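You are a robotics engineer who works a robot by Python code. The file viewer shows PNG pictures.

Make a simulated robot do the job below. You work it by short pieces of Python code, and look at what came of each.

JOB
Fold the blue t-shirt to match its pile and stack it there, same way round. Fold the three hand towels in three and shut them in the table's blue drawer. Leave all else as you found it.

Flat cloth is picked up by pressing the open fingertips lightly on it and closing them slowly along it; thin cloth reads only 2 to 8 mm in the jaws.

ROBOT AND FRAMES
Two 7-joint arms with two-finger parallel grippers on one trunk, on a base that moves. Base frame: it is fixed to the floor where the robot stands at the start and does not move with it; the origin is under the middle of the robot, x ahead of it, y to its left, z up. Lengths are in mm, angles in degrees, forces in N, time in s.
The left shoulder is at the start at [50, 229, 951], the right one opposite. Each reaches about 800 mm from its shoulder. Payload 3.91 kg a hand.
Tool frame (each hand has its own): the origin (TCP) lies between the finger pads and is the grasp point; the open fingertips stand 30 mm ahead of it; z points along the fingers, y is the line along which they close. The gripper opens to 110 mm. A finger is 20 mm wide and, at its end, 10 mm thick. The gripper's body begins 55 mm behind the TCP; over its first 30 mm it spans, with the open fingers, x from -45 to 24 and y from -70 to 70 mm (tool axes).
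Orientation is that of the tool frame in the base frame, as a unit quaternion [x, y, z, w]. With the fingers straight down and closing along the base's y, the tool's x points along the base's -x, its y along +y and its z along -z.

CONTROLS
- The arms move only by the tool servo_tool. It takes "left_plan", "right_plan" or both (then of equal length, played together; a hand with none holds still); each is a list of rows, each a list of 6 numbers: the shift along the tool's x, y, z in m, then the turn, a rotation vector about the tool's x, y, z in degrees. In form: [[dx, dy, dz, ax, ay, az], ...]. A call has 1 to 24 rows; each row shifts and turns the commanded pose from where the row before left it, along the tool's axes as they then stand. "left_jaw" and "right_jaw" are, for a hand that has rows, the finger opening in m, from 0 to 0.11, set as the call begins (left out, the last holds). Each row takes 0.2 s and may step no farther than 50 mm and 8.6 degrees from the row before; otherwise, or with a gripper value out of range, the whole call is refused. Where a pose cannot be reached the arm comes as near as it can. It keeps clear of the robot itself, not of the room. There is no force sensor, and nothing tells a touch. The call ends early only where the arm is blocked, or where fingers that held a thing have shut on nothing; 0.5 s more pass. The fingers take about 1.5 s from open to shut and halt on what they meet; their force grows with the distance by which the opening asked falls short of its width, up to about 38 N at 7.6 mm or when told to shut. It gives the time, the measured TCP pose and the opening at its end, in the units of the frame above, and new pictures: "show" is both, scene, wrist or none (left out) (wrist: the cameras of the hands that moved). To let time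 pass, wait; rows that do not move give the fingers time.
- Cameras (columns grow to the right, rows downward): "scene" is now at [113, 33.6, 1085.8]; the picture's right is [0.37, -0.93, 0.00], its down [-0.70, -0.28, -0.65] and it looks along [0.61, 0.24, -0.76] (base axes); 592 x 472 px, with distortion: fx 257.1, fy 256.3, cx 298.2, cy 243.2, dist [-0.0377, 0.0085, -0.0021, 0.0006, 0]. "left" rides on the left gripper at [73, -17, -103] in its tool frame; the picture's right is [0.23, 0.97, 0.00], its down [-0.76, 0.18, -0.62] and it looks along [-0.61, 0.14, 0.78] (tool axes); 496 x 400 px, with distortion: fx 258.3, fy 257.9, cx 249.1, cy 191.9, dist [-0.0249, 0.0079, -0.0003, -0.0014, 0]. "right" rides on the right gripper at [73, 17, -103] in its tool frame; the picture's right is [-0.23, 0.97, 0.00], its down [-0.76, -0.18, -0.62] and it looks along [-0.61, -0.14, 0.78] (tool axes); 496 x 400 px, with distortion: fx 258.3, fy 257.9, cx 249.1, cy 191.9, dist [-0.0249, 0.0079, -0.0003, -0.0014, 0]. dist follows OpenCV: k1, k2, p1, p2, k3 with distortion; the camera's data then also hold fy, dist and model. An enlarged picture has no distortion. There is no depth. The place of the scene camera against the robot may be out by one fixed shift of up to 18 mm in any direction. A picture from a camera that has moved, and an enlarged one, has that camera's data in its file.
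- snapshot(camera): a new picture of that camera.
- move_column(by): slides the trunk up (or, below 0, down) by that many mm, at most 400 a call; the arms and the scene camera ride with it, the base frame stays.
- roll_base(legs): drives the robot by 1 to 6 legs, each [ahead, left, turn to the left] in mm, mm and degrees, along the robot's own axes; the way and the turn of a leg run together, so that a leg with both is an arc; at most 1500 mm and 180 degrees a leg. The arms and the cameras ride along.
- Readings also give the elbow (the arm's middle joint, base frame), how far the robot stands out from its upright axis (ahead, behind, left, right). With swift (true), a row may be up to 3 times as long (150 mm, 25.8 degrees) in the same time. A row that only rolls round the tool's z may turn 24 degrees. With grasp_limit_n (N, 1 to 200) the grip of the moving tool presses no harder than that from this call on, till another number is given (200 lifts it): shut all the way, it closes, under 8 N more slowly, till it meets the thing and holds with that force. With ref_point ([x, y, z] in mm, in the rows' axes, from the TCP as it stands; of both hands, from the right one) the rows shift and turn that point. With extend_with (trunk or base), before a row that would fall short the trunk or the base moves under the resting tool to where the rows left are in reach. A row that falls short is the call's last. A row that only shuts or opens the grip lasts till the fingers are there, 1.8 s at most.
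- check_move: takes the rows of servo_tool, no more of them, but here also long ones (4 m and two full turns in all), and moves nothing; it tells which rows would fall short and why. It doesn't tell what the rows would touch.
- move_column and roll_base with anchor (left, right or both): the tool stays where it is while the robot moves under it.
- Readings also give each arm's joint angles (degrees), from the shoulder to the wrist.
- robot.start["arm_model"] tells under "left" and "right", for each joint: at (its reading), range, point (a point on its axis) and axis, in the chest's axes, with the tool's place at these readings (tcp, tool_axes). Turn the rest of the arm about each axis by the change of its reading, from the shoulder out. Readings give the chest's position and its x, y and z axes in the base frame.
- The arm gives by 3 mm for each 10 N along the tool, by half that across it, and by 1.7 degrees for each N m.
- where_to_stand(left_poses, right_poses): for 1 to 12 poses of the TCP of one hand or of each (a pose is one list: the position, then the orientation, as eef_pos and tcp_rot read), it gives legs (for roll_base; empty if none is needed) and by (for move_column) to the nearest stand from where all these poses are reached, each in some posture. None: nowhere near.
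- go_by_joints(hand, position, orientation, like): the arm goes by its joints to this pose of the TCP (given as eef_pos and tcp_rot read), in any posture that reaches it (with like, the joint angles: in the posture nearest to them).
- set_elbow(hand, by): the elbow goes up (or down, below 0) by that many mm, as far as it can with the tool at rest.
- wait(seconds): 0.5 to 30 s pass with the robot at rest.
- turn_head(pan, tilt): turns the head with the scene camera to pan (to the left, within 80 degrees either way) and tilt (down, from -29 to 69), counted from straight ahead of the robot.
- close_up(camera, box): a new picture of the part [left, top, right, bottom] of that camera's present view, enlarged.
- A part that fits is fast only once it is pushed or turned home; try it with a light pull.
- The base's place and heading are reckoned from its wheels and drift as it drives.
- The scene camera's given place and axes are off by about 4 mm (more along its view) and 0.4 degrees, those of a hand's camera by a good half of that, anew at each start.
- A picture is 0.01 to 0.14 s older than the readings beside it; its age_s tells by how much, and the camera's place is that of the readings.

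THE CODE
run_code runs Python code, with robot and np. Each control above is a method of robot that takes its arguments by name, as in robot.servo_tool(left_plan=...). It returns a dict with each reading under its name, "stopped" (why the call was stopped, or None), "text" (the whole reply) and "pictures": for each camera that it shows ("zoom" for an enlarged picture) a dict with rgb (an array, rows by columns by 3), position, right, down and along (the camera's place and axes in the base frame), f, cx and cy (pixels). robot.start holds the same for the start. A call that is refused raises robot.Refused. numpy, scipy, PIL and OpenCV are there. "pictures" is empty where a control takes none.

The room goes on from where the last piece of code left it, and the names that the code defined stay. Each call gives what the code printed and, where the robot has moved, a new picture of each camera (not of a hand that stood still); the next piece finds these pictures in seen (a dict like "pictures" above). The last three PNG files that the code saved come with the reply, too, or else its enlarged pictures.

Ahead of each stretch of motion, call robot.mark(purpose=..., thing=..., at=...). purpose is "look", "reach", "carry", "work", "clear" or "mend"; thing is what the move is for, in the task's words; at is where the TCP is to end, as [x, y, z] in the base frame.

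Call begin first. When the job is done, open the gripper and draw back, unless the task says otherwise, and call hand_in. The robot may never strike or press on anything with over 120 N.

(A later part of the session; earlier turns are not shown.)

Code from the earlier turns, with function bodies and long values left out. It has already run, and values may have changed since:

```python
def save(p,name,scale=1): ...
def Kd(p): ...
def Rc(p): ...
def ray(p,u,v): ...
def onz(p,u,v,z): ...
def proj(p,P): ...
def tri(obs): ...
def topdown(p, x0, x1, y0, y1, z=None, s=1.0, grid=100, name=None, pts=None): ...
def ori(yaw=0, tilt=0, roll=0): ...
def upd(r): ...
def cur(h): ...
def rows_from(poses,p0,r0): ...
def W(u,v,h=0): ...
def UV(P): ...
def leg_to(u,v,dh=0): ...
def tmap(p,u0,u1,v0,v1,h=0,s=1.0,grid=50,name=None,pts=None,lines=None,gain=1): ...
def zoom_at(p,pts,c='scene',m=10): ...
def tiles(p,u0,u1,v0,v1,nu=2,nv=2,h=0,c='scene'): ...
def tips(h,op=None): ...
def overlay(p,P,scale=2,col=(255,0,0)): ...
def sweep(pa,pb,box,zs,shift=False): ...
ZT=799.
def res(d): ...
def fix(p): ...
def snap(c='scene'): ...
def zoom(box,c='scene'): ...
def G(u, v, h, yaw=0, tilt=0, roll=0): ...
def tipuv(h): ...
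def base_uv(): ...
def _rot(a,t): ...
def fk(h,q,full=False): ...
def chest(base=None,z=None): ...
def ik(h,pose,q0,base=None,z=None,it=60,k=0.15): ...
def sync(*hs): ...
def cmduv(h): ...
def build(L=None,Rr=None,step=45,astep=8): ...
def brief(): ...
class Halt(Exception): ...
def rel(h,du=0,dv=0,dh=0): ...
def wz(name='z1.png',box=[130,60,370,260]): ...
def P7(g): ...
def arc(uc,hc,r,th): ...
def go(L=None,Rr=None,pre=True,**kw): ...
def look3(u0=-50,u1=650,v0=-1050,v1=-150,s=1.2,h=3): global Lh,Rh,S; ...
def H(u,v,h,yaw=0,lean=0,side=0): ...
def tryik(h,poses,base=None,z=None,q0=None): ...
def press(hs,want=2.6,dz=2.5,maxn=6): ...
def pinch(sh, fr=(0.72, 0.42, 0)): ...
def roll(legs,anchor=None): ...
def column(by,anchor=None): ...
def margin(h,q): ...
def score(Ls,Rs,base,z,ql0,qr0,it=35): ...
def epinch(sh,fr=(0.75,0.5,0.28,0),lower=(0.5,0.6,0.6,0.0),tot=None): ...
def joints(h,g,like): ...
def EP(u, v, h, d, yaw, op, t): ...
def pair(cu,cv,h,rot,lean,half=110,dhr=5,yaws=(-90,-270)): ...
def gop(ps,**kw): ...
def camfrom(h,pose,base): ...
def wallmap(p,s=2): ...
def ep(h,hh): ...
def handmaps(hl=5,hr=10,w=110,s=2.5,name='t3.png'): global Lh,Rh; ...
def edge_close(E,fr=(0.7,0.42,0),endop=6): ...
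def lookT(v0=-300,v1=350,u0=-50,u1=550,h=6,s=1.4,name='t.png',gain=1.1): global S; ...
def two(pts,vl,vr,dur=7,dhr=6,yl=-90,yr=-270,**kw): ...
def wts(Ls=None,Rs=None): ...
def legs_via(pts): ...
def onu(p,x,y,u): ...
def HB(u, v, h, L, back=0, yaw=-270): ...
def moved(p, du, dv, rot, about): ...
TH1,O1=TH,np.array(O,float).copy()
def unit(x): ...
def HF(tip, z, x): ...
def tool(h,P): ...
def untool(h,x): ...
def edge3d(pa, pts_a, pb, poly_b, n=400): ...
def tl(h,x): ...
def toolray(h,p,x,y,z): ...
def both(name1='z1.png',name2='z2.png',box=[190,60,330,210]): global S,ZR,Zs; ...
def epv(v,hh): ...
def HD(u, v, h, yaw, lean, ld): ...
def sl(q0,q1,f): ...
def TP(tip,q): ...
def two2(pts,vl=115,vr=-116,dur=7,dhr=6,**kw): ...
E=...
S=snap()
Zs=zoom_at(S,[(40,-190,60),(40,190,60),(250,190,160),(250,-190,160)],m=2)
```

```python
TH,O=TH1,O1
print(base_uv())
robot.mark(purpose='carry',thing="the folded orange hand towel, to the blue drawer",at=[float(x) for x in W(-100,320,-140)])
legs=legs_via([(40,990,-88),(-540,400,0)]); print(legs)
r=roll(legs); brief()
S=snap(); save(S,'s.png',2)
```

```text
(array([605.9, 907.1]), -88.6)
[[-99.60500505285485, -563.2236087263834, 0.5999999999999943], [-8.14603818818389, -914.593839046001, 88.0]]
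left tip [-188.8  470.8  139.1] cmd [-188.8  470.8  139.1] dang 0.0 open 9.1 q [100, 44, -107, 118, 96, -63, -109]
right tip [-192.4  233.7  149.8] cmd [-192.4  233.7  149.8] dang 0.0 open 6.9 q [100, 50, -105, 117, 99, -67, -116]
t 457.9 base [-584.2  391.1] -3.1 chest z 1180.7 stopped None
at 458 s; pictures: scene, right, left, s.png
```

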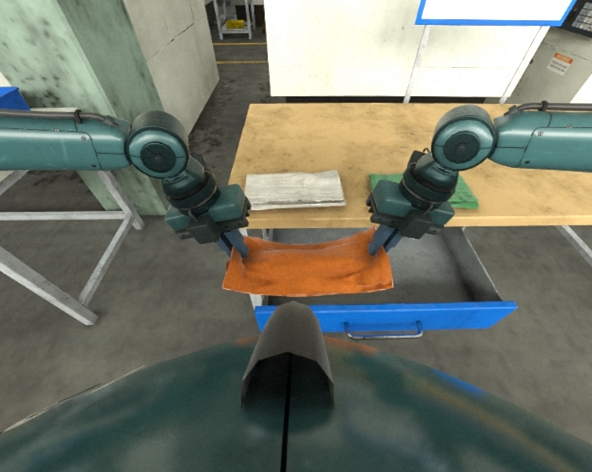

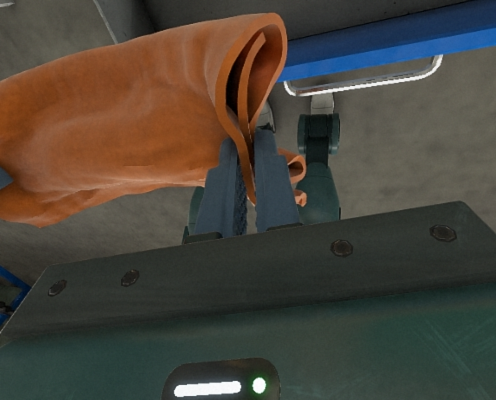

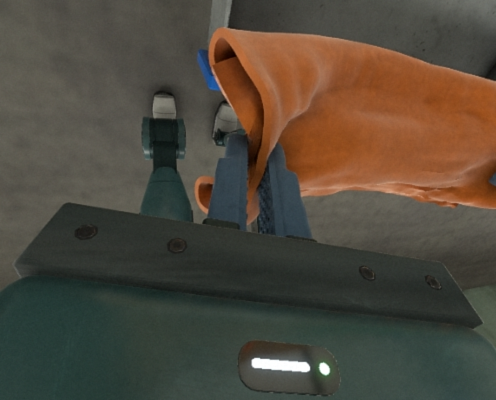

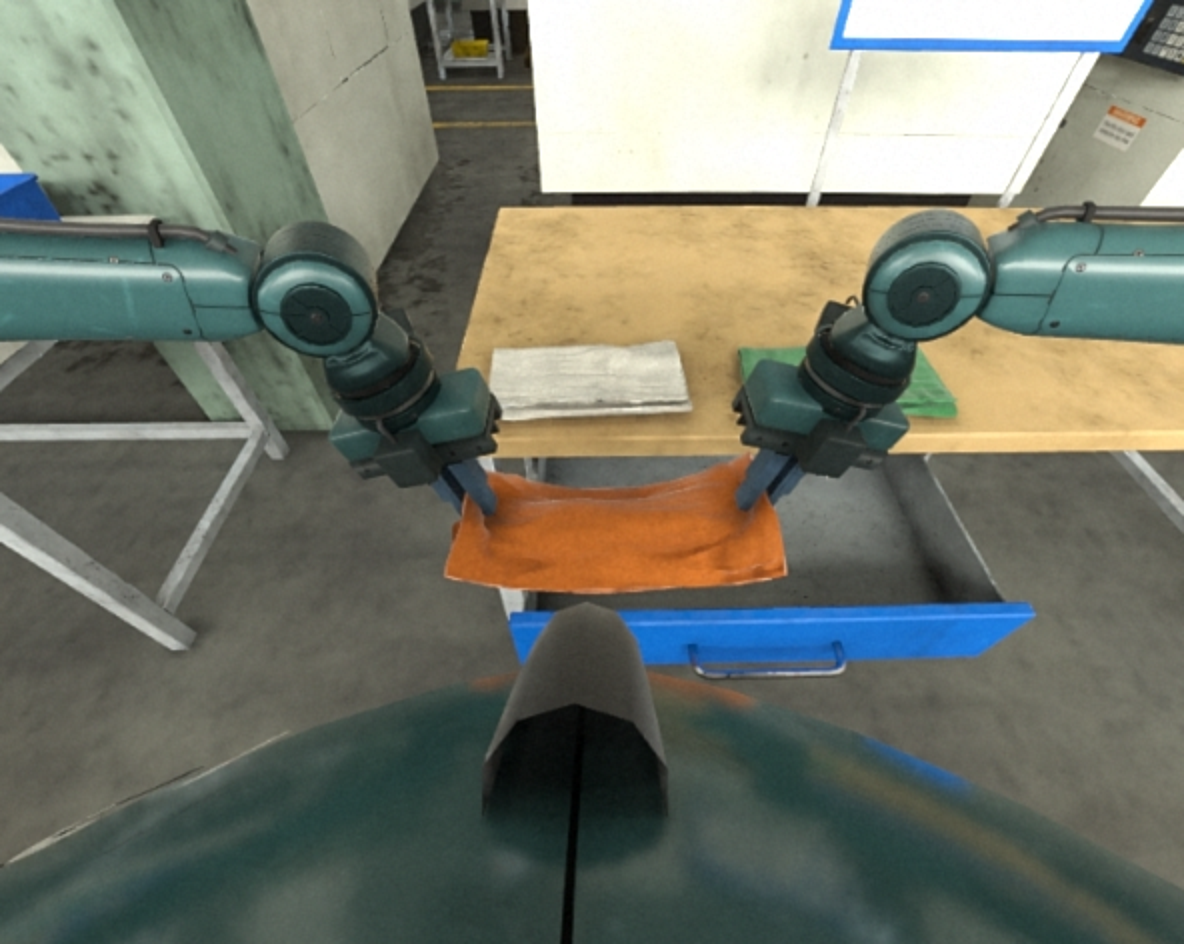

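```python
wz('z1.png',[150,10,350,240])
Zd=zoom([240,200,540,350]); save(Zd,'z2.png',2)
print('far-left',UV(onz(S,498/2,208/2,ZT)),'edge',[UV(onz(S,x/2,y/2,ZT)) for x,y in [(520,437),(720,436),(950,432),(1180,428)]])
```

```text
far-left [838.3 550.    0. ] edge [array([ 51.9, 463.4,   0. ]), array([ 38.9, 183.6,   0. ]), array([  29.6, -149.5,    0. ]), array([  19.2, -501.3,    0. ])]
at 458 s; pictures: z1.png, z2.png
```

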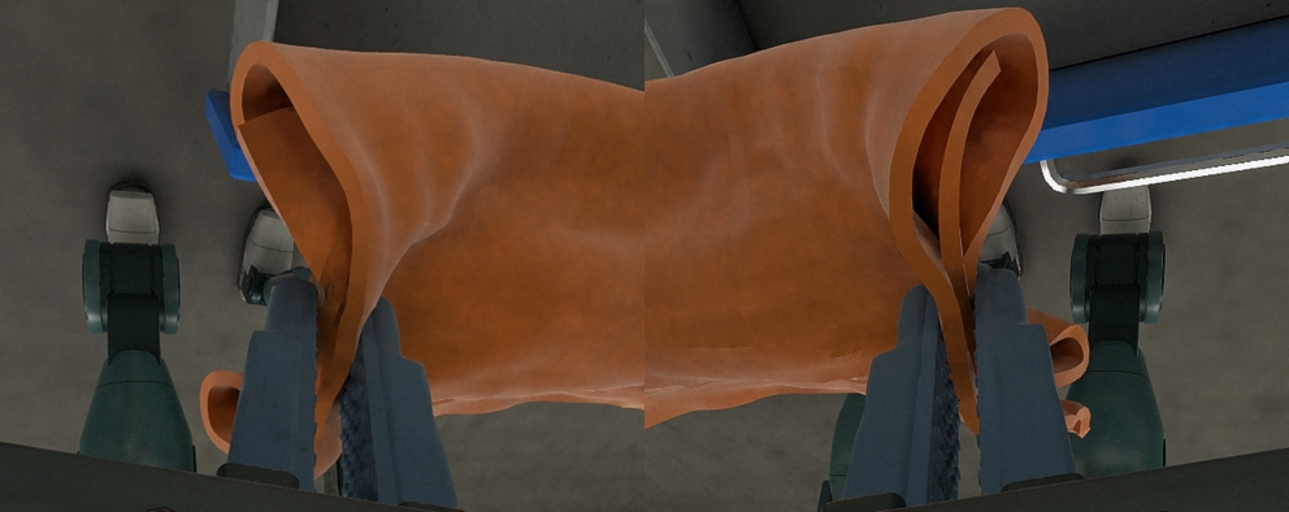

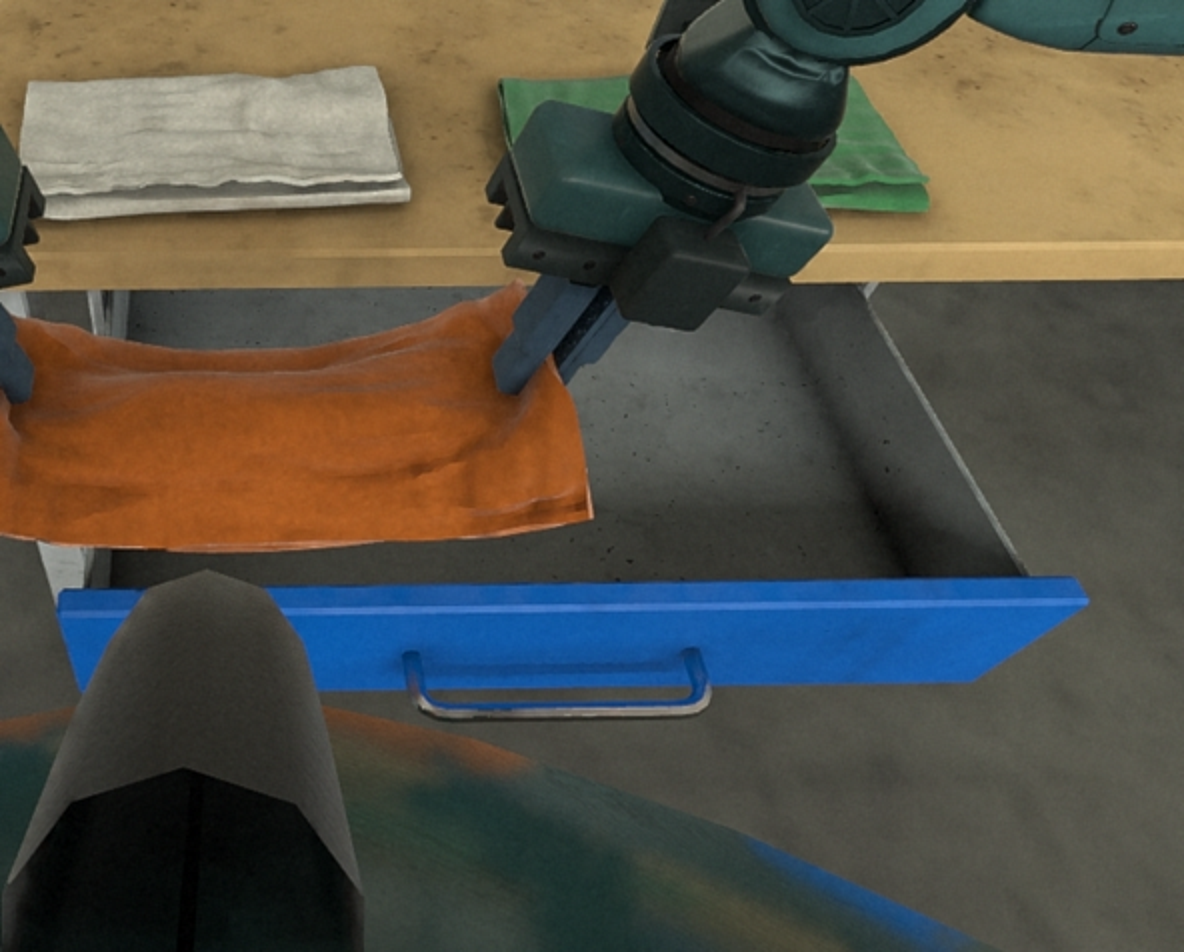

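```python
hc=(UV(onz(Zd,420/2,705/2,ZT-103))+UV(onz(Zd,705/2,700/2,ZT-103)))/2; print('handle',hc)
e0=W(39.5,hc[1]+0.034*(hc[0]-39.5)); TH=TH1-1.94
c,s_=np.cos(np.radians(TH)),np.sin(np.radians(TH)); O=e0[:2]-np.array([25*c-175*s_,25*s_+175*c])
print('base',base_uv())
f=lambda x,y,h:UV(onz(Zd,x/2,y/2,ZT+h)).round(1)
print('edge',f(100,250,0),f(1150,240,0),'edge low',f(100,261,-3),f(1150,251,-3))
print('panel top',f(60,590,-39),f(1072,577,-39),f(58,610,-39),f(1088,597,-39))
print('bar',f(445,711,-103),f(680,709,-103))
for h in (-45,-55,-65): print(h,'right wall top',f(866,290,h),f(1026,572,h),'left',f(112,300,h),f(92,570,h))
for h in (-140,-150,-160): print(h,'floor line R',f(775,315,h),f(905,575,h),'L',f(130,300,h),f(110,570,h))
print('white',f(28,82,10),f(376,67,10),f(411,200,3),f(45,219,3))
print('green',f(499,79,10),f(930,210,3))
```

```text
handle [-255.9  164.1 -103. ]
base (array([-606.4,  390.8]), -1.1600000000000001)
edge [ 28.2 469.3   0. ] [  23.3 -303.1    0. ] edge low [ 19.9 469.1  -3. ] [  14.9 -300.    -3. ]
panel top [-220.5  481.7  -39. ] [-224.2 -127.9  -39. ] [-233.2  481.8  -39. ] [-237.3 -130.   -39. ]
bar [-274.3  248.7 -103. ] [-276.   103.7 -103. ]
-45 right wall top [  18.9 -112.8  -45. ] [-217.5 -107.4  -45. ] left [ 20.1 464.1 -45. ] [-204.6  464.3  -45. ]
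-55 right wall top [  28.2 -121.9  -55. ] [-212.5 -116.4  -55. ] left [ 29.3 465.5 -55. ] [-199.5  465.7  -55. ]
-65 right wall top [  37.4 -130.9  -65. ] [-207.6 -125.3  -65. ] left [ 38.5 466.9 -65. ] [-194.3  467.   -65. ]
-140 floor line R [  78.3 -106.  -140. ] [-171.2 -104.9 -140. ] L [ 107.5  461.2 -140. ] [-155.9  464.5 -140. ]
-150 floor line R [  87.1 -113.7 -150. ] [-166.3 -112.5 -150. ] L [ 116.7  462.3 -150. ] [-150.7  465.6 -150. ]
-160 floor line R [  95.8 -121.3 -160. ] [-161.4 -120.1 -160. ] L [ 126.   463.4 -160. ] [-145.6  466.8 -160. ]
white [221.5 541.1  10. ] [237.3 244.   10. ] [ 74.5 235.8   3. ] [ 58.9 511.9   3. ]
green [217.9 141.6  10. ] [  55.6 -153.4    3. ]
at 458 s; pictures: none, as the robot has not moved
```

```python
r=roll([leg_to(-484,365,0)]); brief()
S=snap(); Zd=zoom([200,220,560,400]); save(Zd,'z2.png',2)
Lh=snap('left'); Rh=snap('right')
```

```text
left tip [-91.  465.1 138.9] cmd [-91.  465.1 138.9] dang 0.0 open 9.1 q [100, 44, -107, 118, 96, -63, -109]
right tip [-81.6 228.1 149.7] cmd [-81.6 228.1 149.7] dang 0.0 open 6.9 q [100, 50, -105, 117, 99, -67, -116]
t 459.5 base [-483.3  364.4] -0.3 chest z 1180.7 stopped None
at 460 s; pictures: scene, right, left, z2.png
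```

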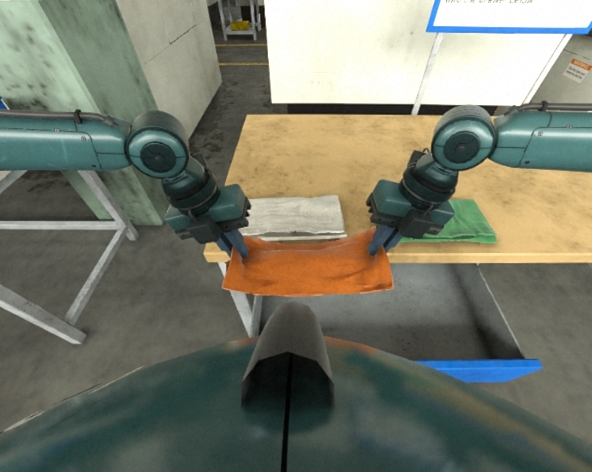

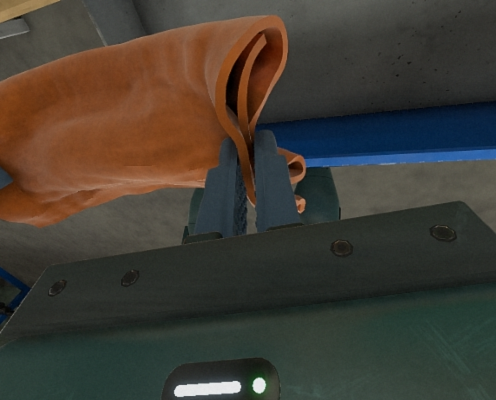

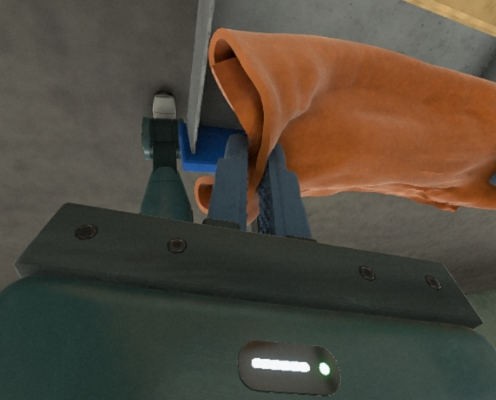

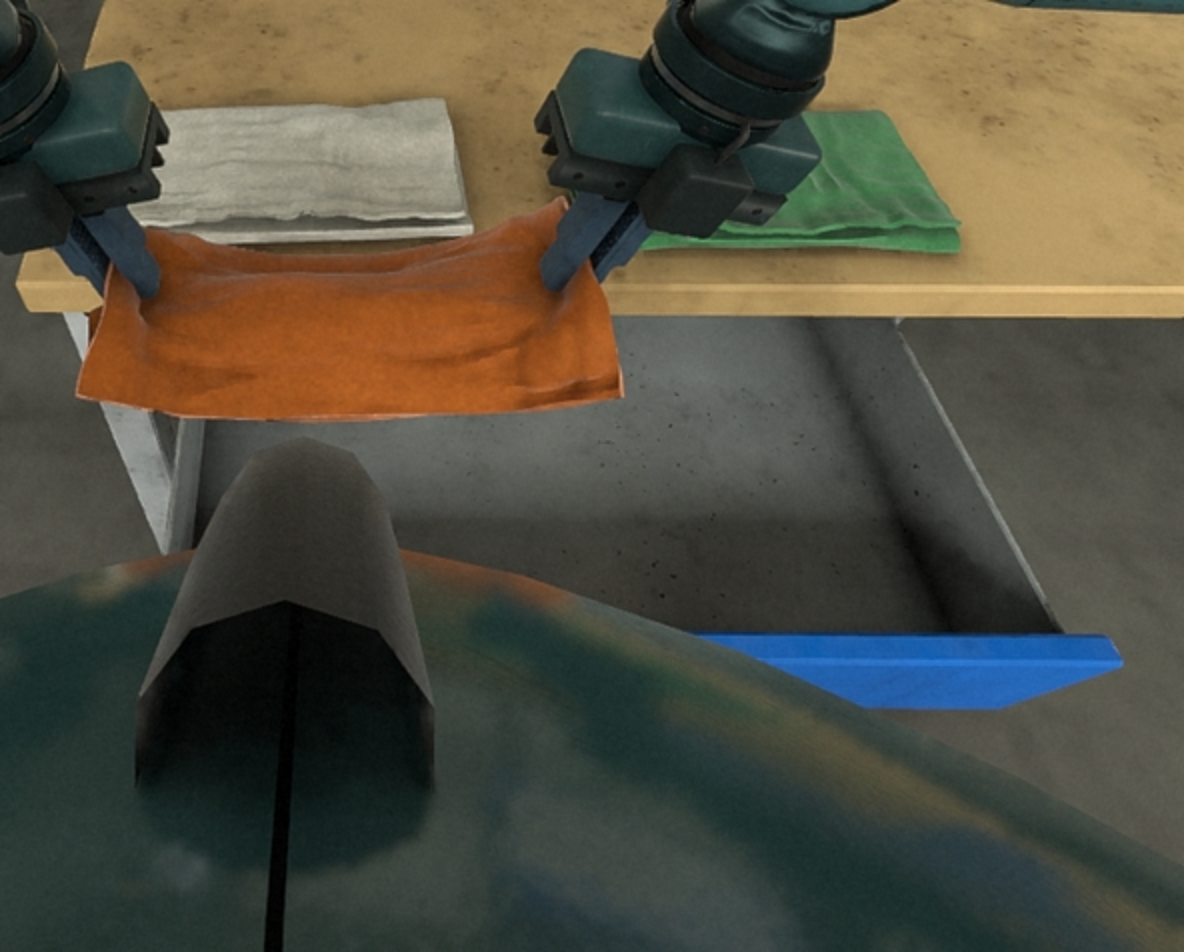

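```python
f=lambda x,y,h:UV(onz(Zd,x/2,y/2,ZT+h)).round(1)
print('edge low',f(40,285,-3),f(1150,294,-3),'panel',f(700,633,-39),f(1108,635,-39),f(1122,662,-39),'wall',f(900,330,-47),f(1060,630,-47))
ZR=zoom([300,60,496,200],'right'); save(ZR,'z1.png',2)
def PP(uc,vc,half,h,t,dhr=8,dur=4):
    # both hands by their inner pads
    return ([EP(uc-dur/2,vc+half,h,(0,1),-180,10,t)],[EP(uc+dur/2,vc-half,h+dhr,(0,-1),180,8,t)])
for z in (1180,1060):
    print(z)
    for h,half in ((20,95),(-140,112)):
        l,r_=PP(-112,195,half,h,12); tryik('left',l,z=z); tryik('right',r_,z=z)
```

```text
edge low [ 28.1 583.1  -3. ] [  19.6 -284.4   -3. ] panel [-218.9  124.9  -39. ] [-220.  -129.9  -39. ] [-235.5 -128.8  -39. ] wall [  15.9 -111.8  -47. ] [-214.9 -108.4  -47. ]
1180
left [-114.   294.9   19. ] [ 71.  12. -97.  98.  71. -70. -92.] err 0.0 0.0 elb [ 340.6  273.6 -100.4]
right [-110.    96.1   27.2] [  66.   69.  -89.  115.   82.  -66. -136.] err 0.0 0.0 elb [ 167.6 -512.   -51.2]
left [-114.   311.9 -141. ] [  50.   10.  -95.   77.   56.  -60. -105.] err 0.0 0.0 elb [ 285.   263.2 -200.3]
right [-110.    79.1 -132.8] [  50.   58.  -93.   92.   75.  -47. -145.] err 0.0 0.0 elb [ 187.9 -481.  -118.4]
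1060
left [-114.   294.9   19. ] [ 89.  13. -94. 104.  88. -74. -88.] err 0.0 0.0 elb [356.7 277.7  -7.2]
right [-110.    96.1   27.2] [  84.   73.  -87.  121.   95.  -80. -134.] err 0.0 0.0 elb [ 157.6 -520.2  -10.4]
left [-114.   311.9 -141. ] [ 66.  14. -97.  96.  66. -68. -95.] err 0.0 0.0 elb [ 326.9  286.8 -128.3]
right [-110.    79.1 -132.8] [  61.   69.  -90.  110.   80.  -61. -140.] err 0.0 0.0 elb [ 164.6 -510.8  -63.2]
at 460 s; pictures: z1.png
```

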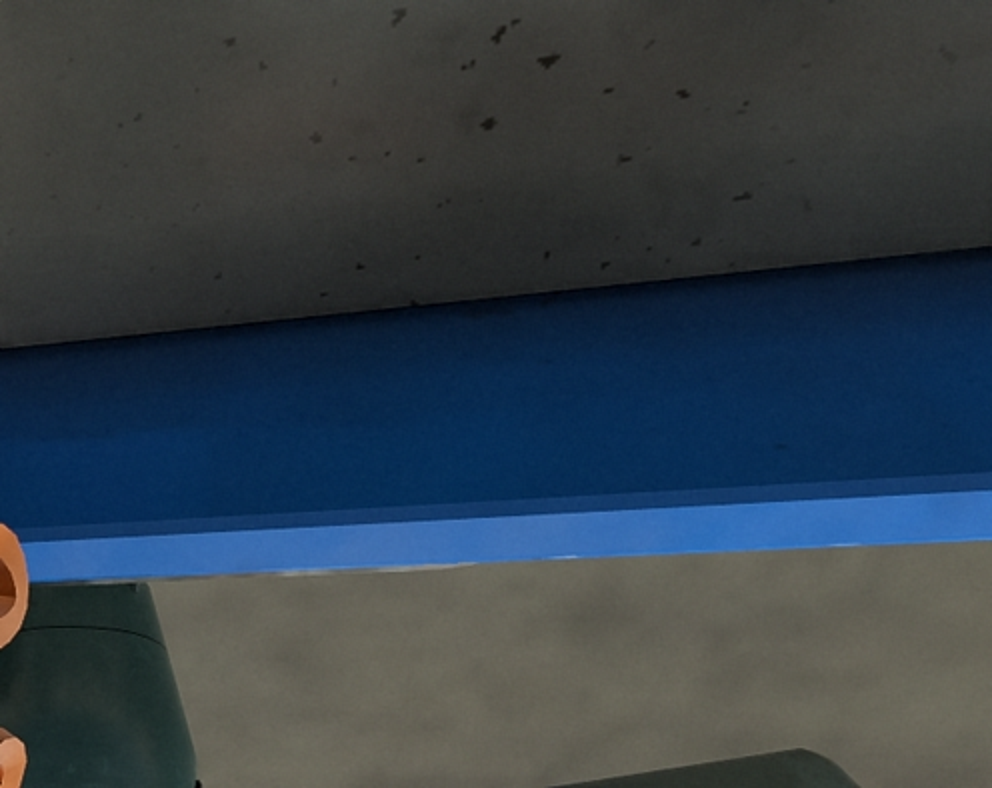

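```python
a=UV(onz(ZR,500/2,503/2,ZT-35)); b=UV(onz(ZR,970/2,474/2,ZT-35)); print(a,b)
print(onu(ZR,500/2,296/2,a[0]),onu(ZR,970/2,248/2,b[0]))
robot.mark(purpose='carry',thing="the folded orange hand towel, into the blue drawer",at=[float(x) for x in W(-114,310,-115)])
l,r_=PP(-108,195,92,128,10)
go(L=l,Rr=r_,step=30)
S=snap(); Zd=zoom([280,200,520,380]); save(Zd,'z2.png',2)
wz('z1.png',[100,0,400,260])
```

```text
[-206.   106.7  -35. ] [-204.9   13.7  -35. ]
[-206.    88.2 -154.3] [-204.9  -27.5 -152.4]
left tip [-109.6  291.5  127.4] cmd [-110.   291.9  127.1] dang 0.4 open 9.0 q [97, 9, -104, 102, 94, -65, -89]
right tip [-105.8   98.9  136.1] cmd [-106.    99.1  135.3] dang 0.3 open 6.9 q [102, 71, -110, 121, 96, -73, -132]
t 461.3 base [-482.8  364.3] -0.3 chest z 1183.4 stopped None
at 463 s; pictures: scene, right, left, z2.png, z1.png
```

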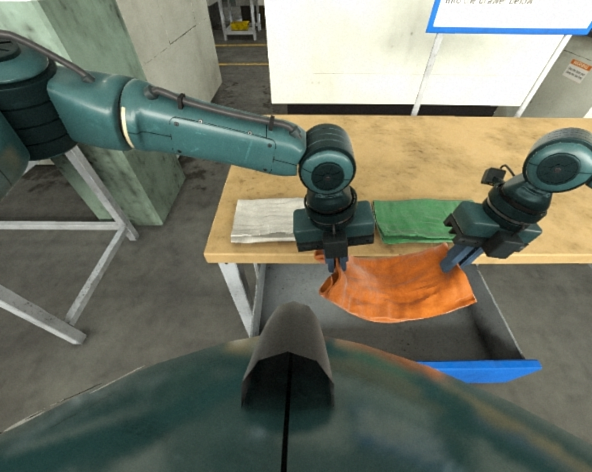

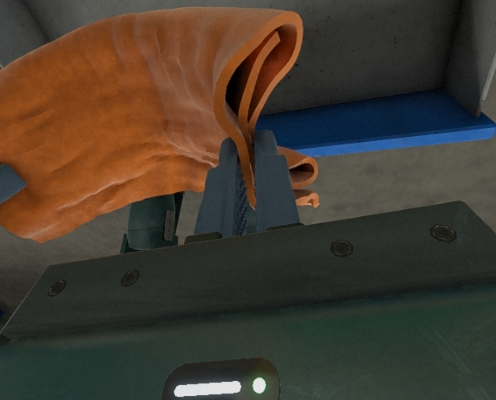

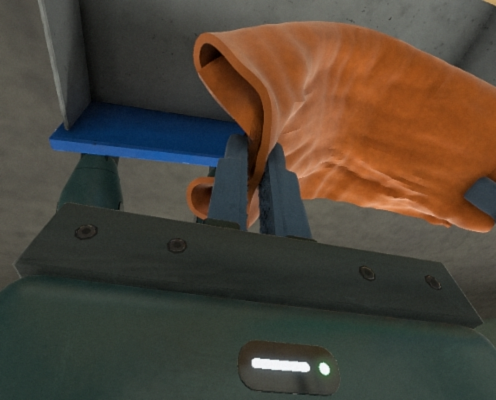

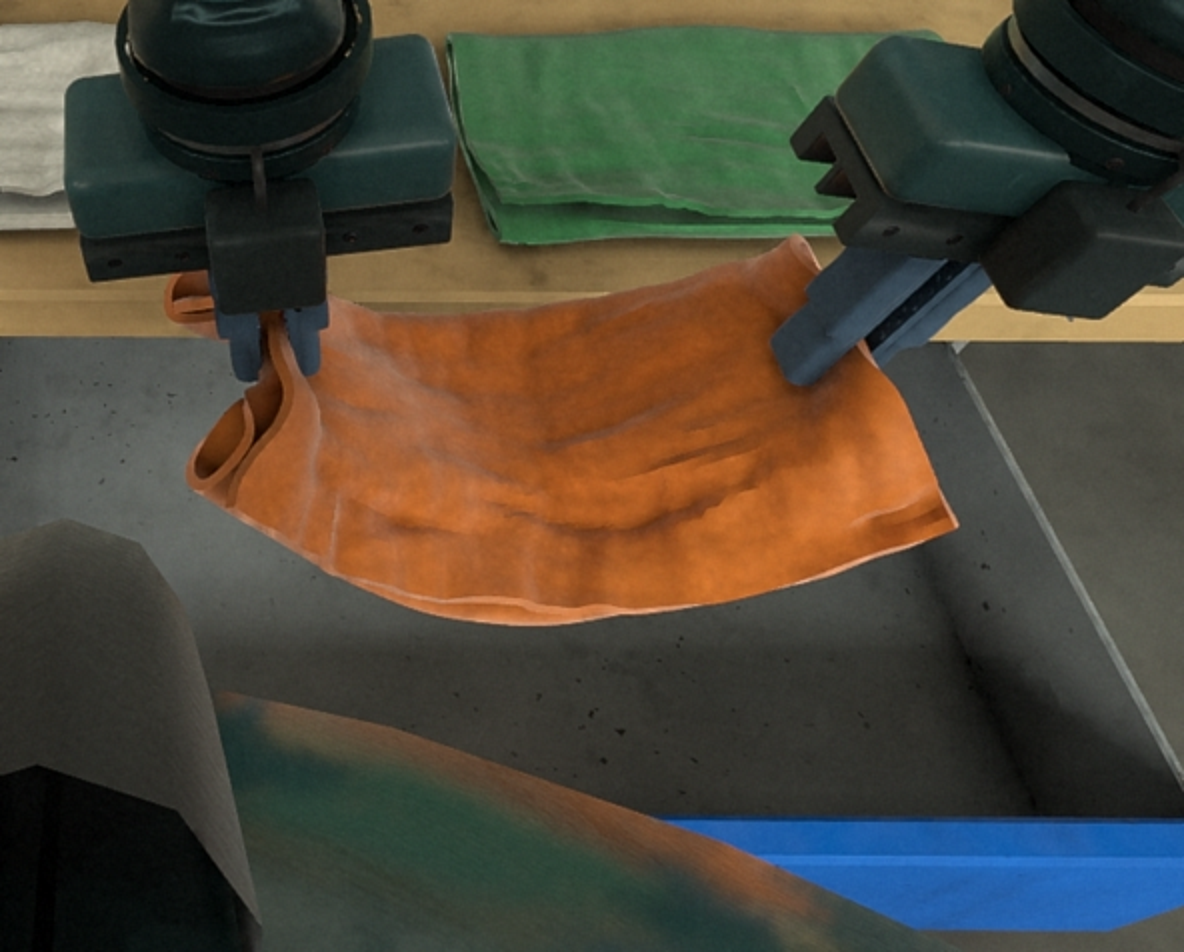

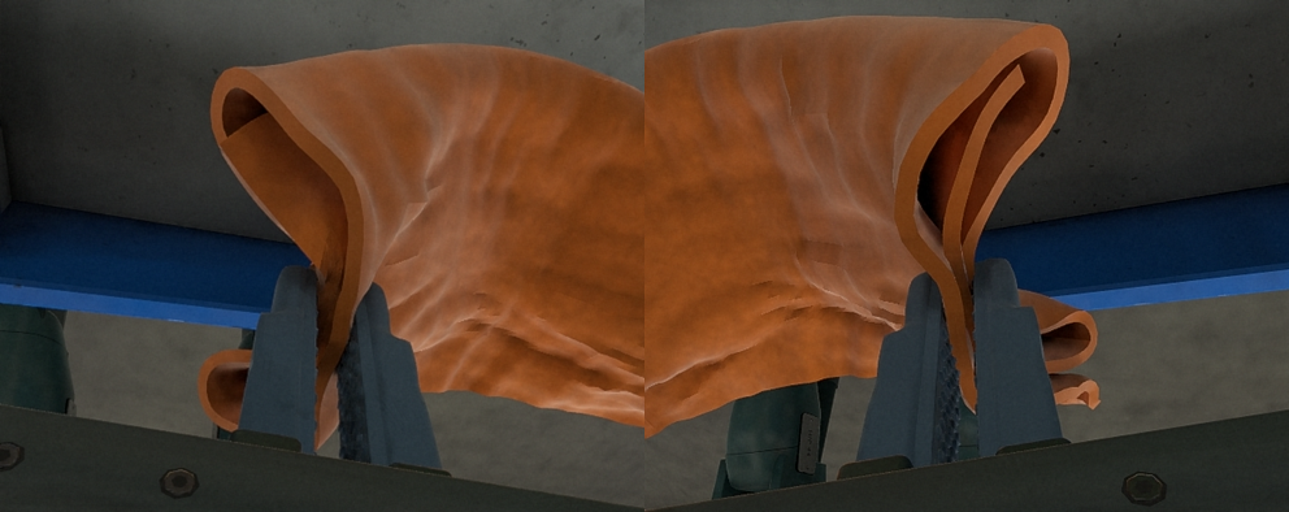

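```python
r=column(-115); brief()
l,r_=PP(-106,195,94,-80,10)
go(L=l,Rr=r_,step=30)
Lh=snap('left'); Rh=snap('right'); save(np.hstack([Lh['rgb'],Rh['rgb']]),'z1.png',1.4)
S=snap(); save(S,'s.png',2)
```

```text
left tip [-110.5  291.6   13.9] cmd [-110.5  291.6   13.9] dang 0.0 open 9.0 q [97, 9, -104, 102, 94, -66, -89]
right tip [-105.7   99.1   21.7] cmd [-105.7   99.1   21.7] dang 0.0 open 6.9 q [101, 71, -108, 121, 96, -74, -132]
t 469.0 base [-482.8  364.3] -0.3 chest z 1066.2 stopped None
left tip [-107.8  294.   -82.1] cmd [-108.   293.9  -80.9] dang 0.2 open 9.0 q [88, 7, -112, 96, 85, -58, -89]
right tip [-104.1   96.8  -73.5] cmd [-104.    97.1  -72.7] dang 0.3 open 6.9 q [91, 67, -116, 116, 86, -60, -132]
t 471.0 base [-482.8  364.3] -0.3 chest z 1065.2 stopped None
at 472 s; pictures: scene, right, left, z1.png, s.png
```

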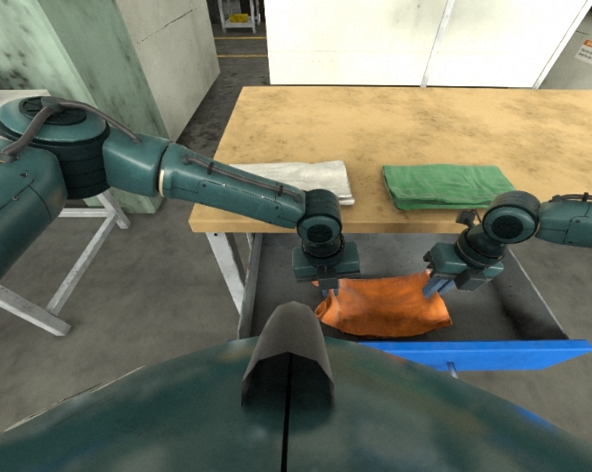

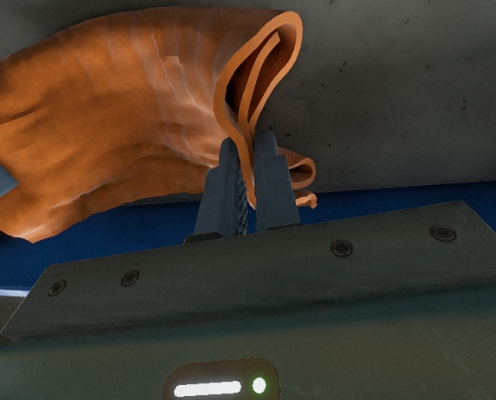

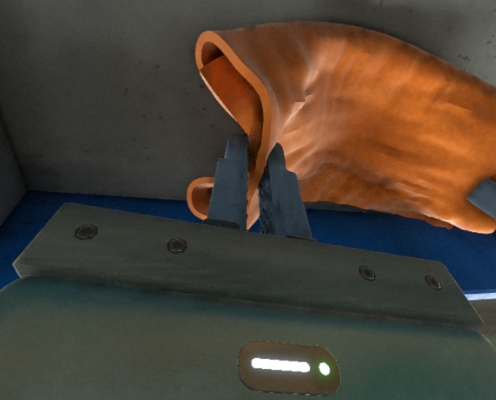

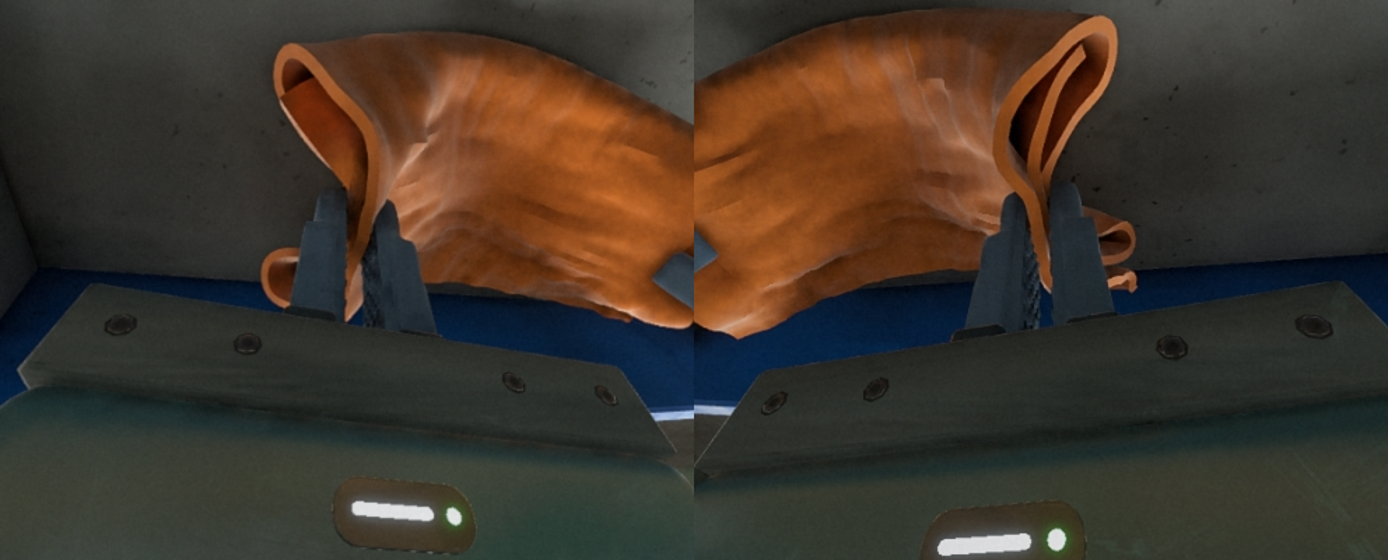

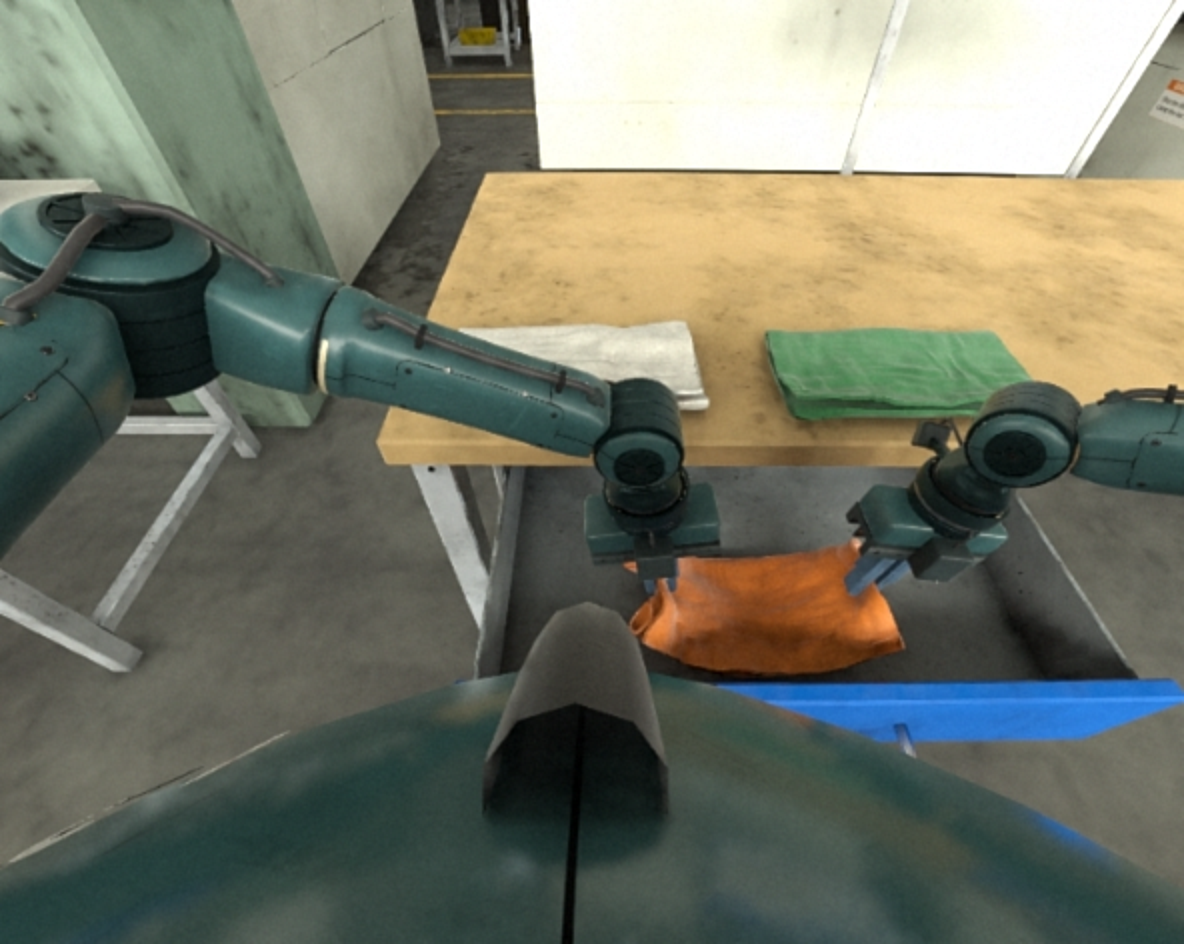

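```python
Z3=zoom([310,150,490,230],'right'); Z4=zoom([10,150,190,230],'left')
def junction(p,xs,y0,y1):
    im=p['rgb'].astype(float); out=[]
    for x in xs:
        col=im[y0:y1,x-3:x+4].mean(1); b=col[:,2]-col[:,0]; k=np.argmax(b>0.5*np.percentile(b,85)); out.append((x,y0+k))
    return out
j3=junction(Z3,[60,160,260],100,250); j4=junction(Z4,[70,110,330],100,240); print(j3,j4)
for u in (-200,-206,-212,-218):
    print(u,'old',onu(ZR,500/2,296/2,u).round(1),'new',[onu(Z3,x,y,u).round(1).tolist() for x,y in j3[:2]],'left',[onu(Z4,x,y,u).round(1).tolist() for x,y in j4[:2]])
save(np.hstack([Z4['rgb'],Z3['rgb']]),'z1.png',1.2)
```

```text
[(60, np.int64(202)), (160, np.int64(194)), (260, np.int64(192))] [(70, np.int64(196)), (110, np.int64(199)), (330, np.int64(215))]
-200 old [-200.    90.9 -141.3] new [[-200.0, 48.2, -144.3], [-200.0, 15.2, -145.1]] left [[-200.0, 443.7, -140.7], [-200.0, 433.4, -140.3]]
-206 old [-206.    88.1 -154.4] new [[-206.0, 47.9, -151.3], [-206.0, 13.6, -152.2]] left [[-206.0, 447.7, -147.4], [-206.0, 437.0, -147.1]]
-212 old [-212.    85.4 -167.4] new [[-212.0, 47.5, -158.4], [-212.0, 12.1, -159.3]] left [[-212.0, 451.7, -154.2], [-212.0, 440.7, -153.9]]
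-218 old [-218.    82.6 -180.4] new [[-218.0, 47.2, -165.5], [-218.0, 10.6, -166.4]] left [[-218.0, 455.7, -161.0], [-218.0, 444.3, -160.6]]
at 477 s; pictures: z1.png
```

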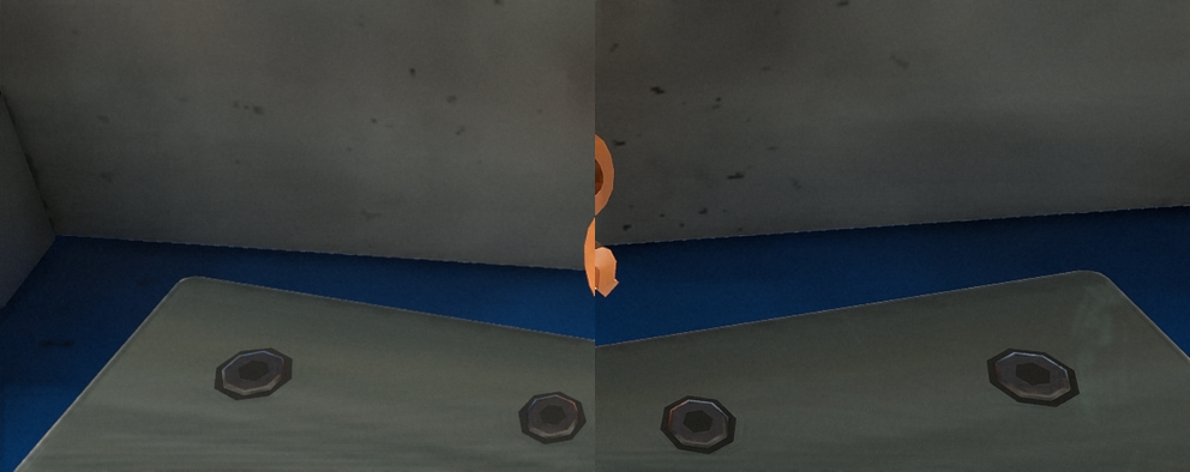

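```python
def PQ(half,h,t,op=None,uc=-106,vc=195,dur=9,dhr=7):
    return (EP(uc-dur/2,vc+half,h,(0,1),-180,op or 10,t),EP(uc+dur/2,vc-half,h+dhr,(0,-1),180,op or 8,t))
robot.mark(purpose='carry',thing="the folded orange hand towel, onto the drawer's floor",at=[float(x) for x in PQ(112,-139,13)[0][0]])
gop([PQ(97,-97,10),PQ(106,-120,12),PQ(112,-139,13)],step=[18,13,10])
Lh=snap('left'); Rh=snap('right'); save(np.hstack([Lh['rgb'],Rh['rgb']]),'z1.png',1.4)
```

```text
left tip [-111.   311.8 -140.1] cmd [-110.5  311.9 -140.1] dang 0.3 open 9.0 q [82, 10, -117, 95, 78, -50, -90]
right tip [-101.3   78.9 -133.6] cmd [-101.5   79.1 -132.9] dang 0.4 open 6.9 q [82, 66, -117, 107, 86, -50, -140]
t 479.0 base [-482.8  364.3] -0.3 chest z 1067.3 stopped None
at 479 s; pictures: scene, right, left, z1.png
```

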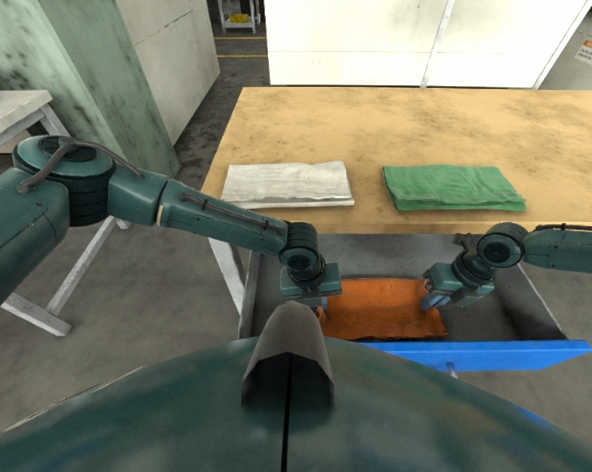

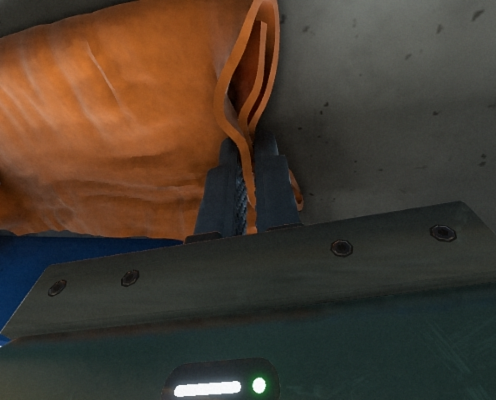

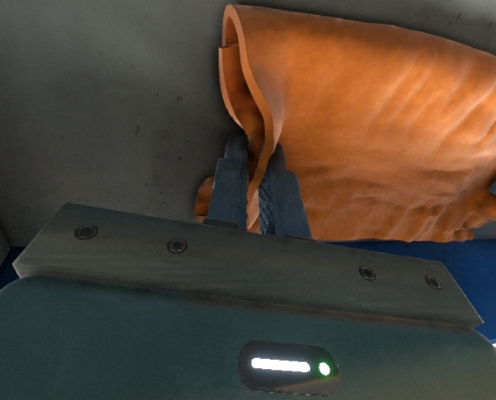

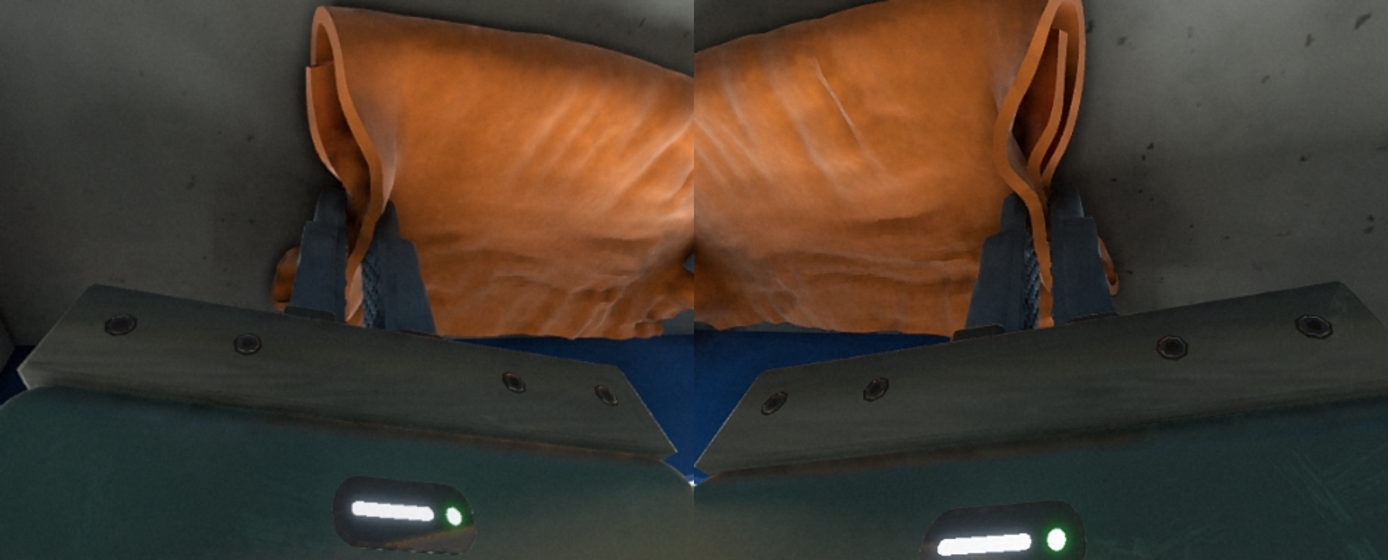

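```python
robot.mark(purpose='clear',thing="the folded orange hand towel",at=[float(x) for x in PQ(125,-60,8,44)[0][0]])
gop([PQ(112,-138,10,22),PQ(113,-137,8,35),PQ(114,-136,6,44)],lj=44,rj=44,step=12)
Lh=snap('left'); Rh=snap('right'); save(np.hstack([Lh['rgb'],Rh['rgb']]),'z1.png',1.4)
```

```text
left tip [-111.2  330.6 -139.2] cmd [-110.5  330.9 -138.3] dang 0.3 open 44.0 q [83, 8, -118, 95, 80, -56, -88]
right tip [-102.2   59.  -132.4] cmd [-101.5   59.1 -131.3] dang 0.2 open 43.8 q [84, 65, -118, 108, 80, -55, -135]
t 480.5 base [-482.8  364.3] -0.3 chest z 1067.2 stopped None
at 481 s; pictures: scene, right, left, z1.png
```

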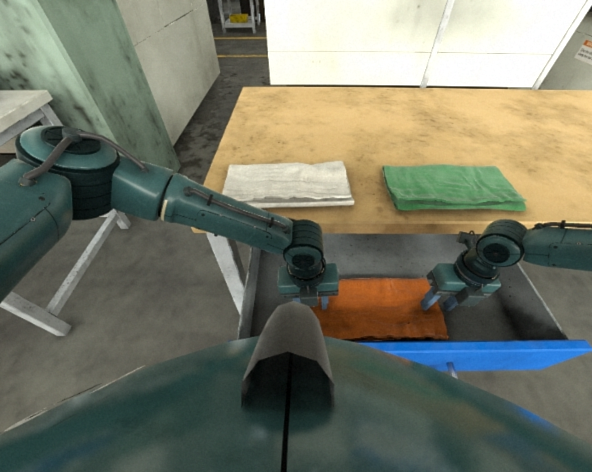

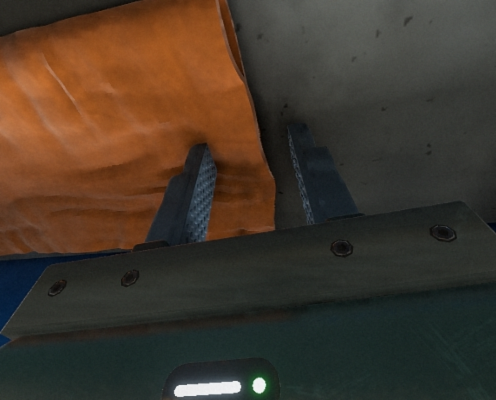

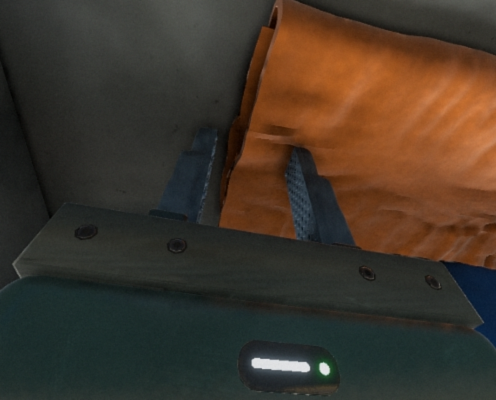

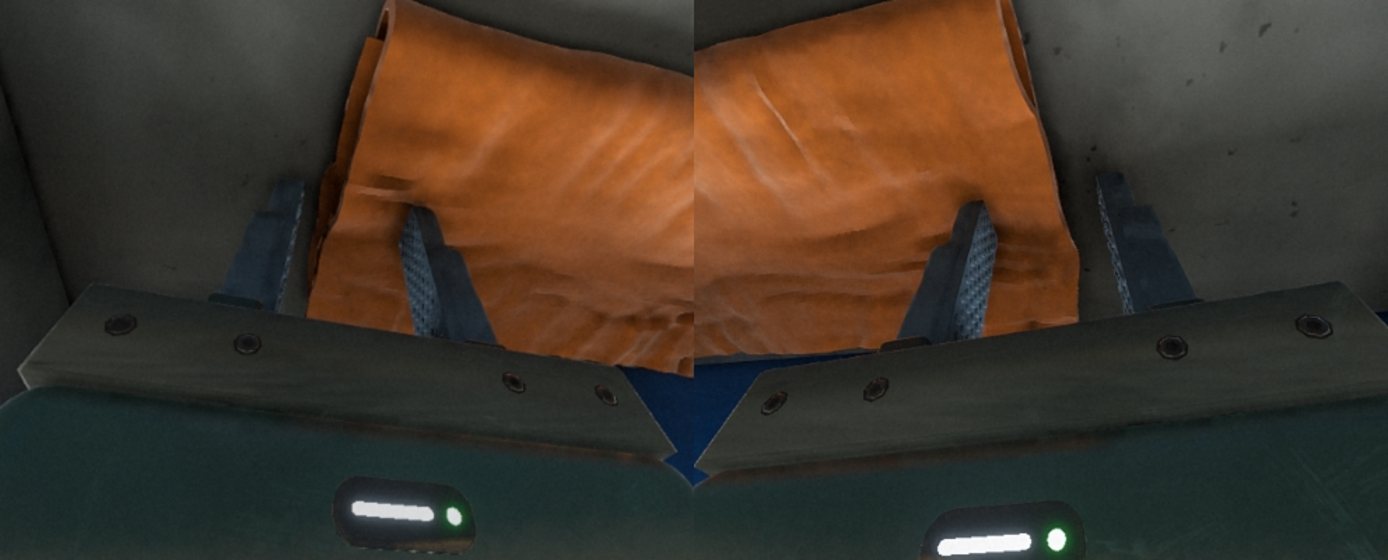

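```python
S=snap(); T=tiles(S,40,260,-180,580,1,3); tmap(T,0,300,-200,600,h=8,s=1.6,name='t.png')
```

```text
at 481 s; pictures: t.png
```

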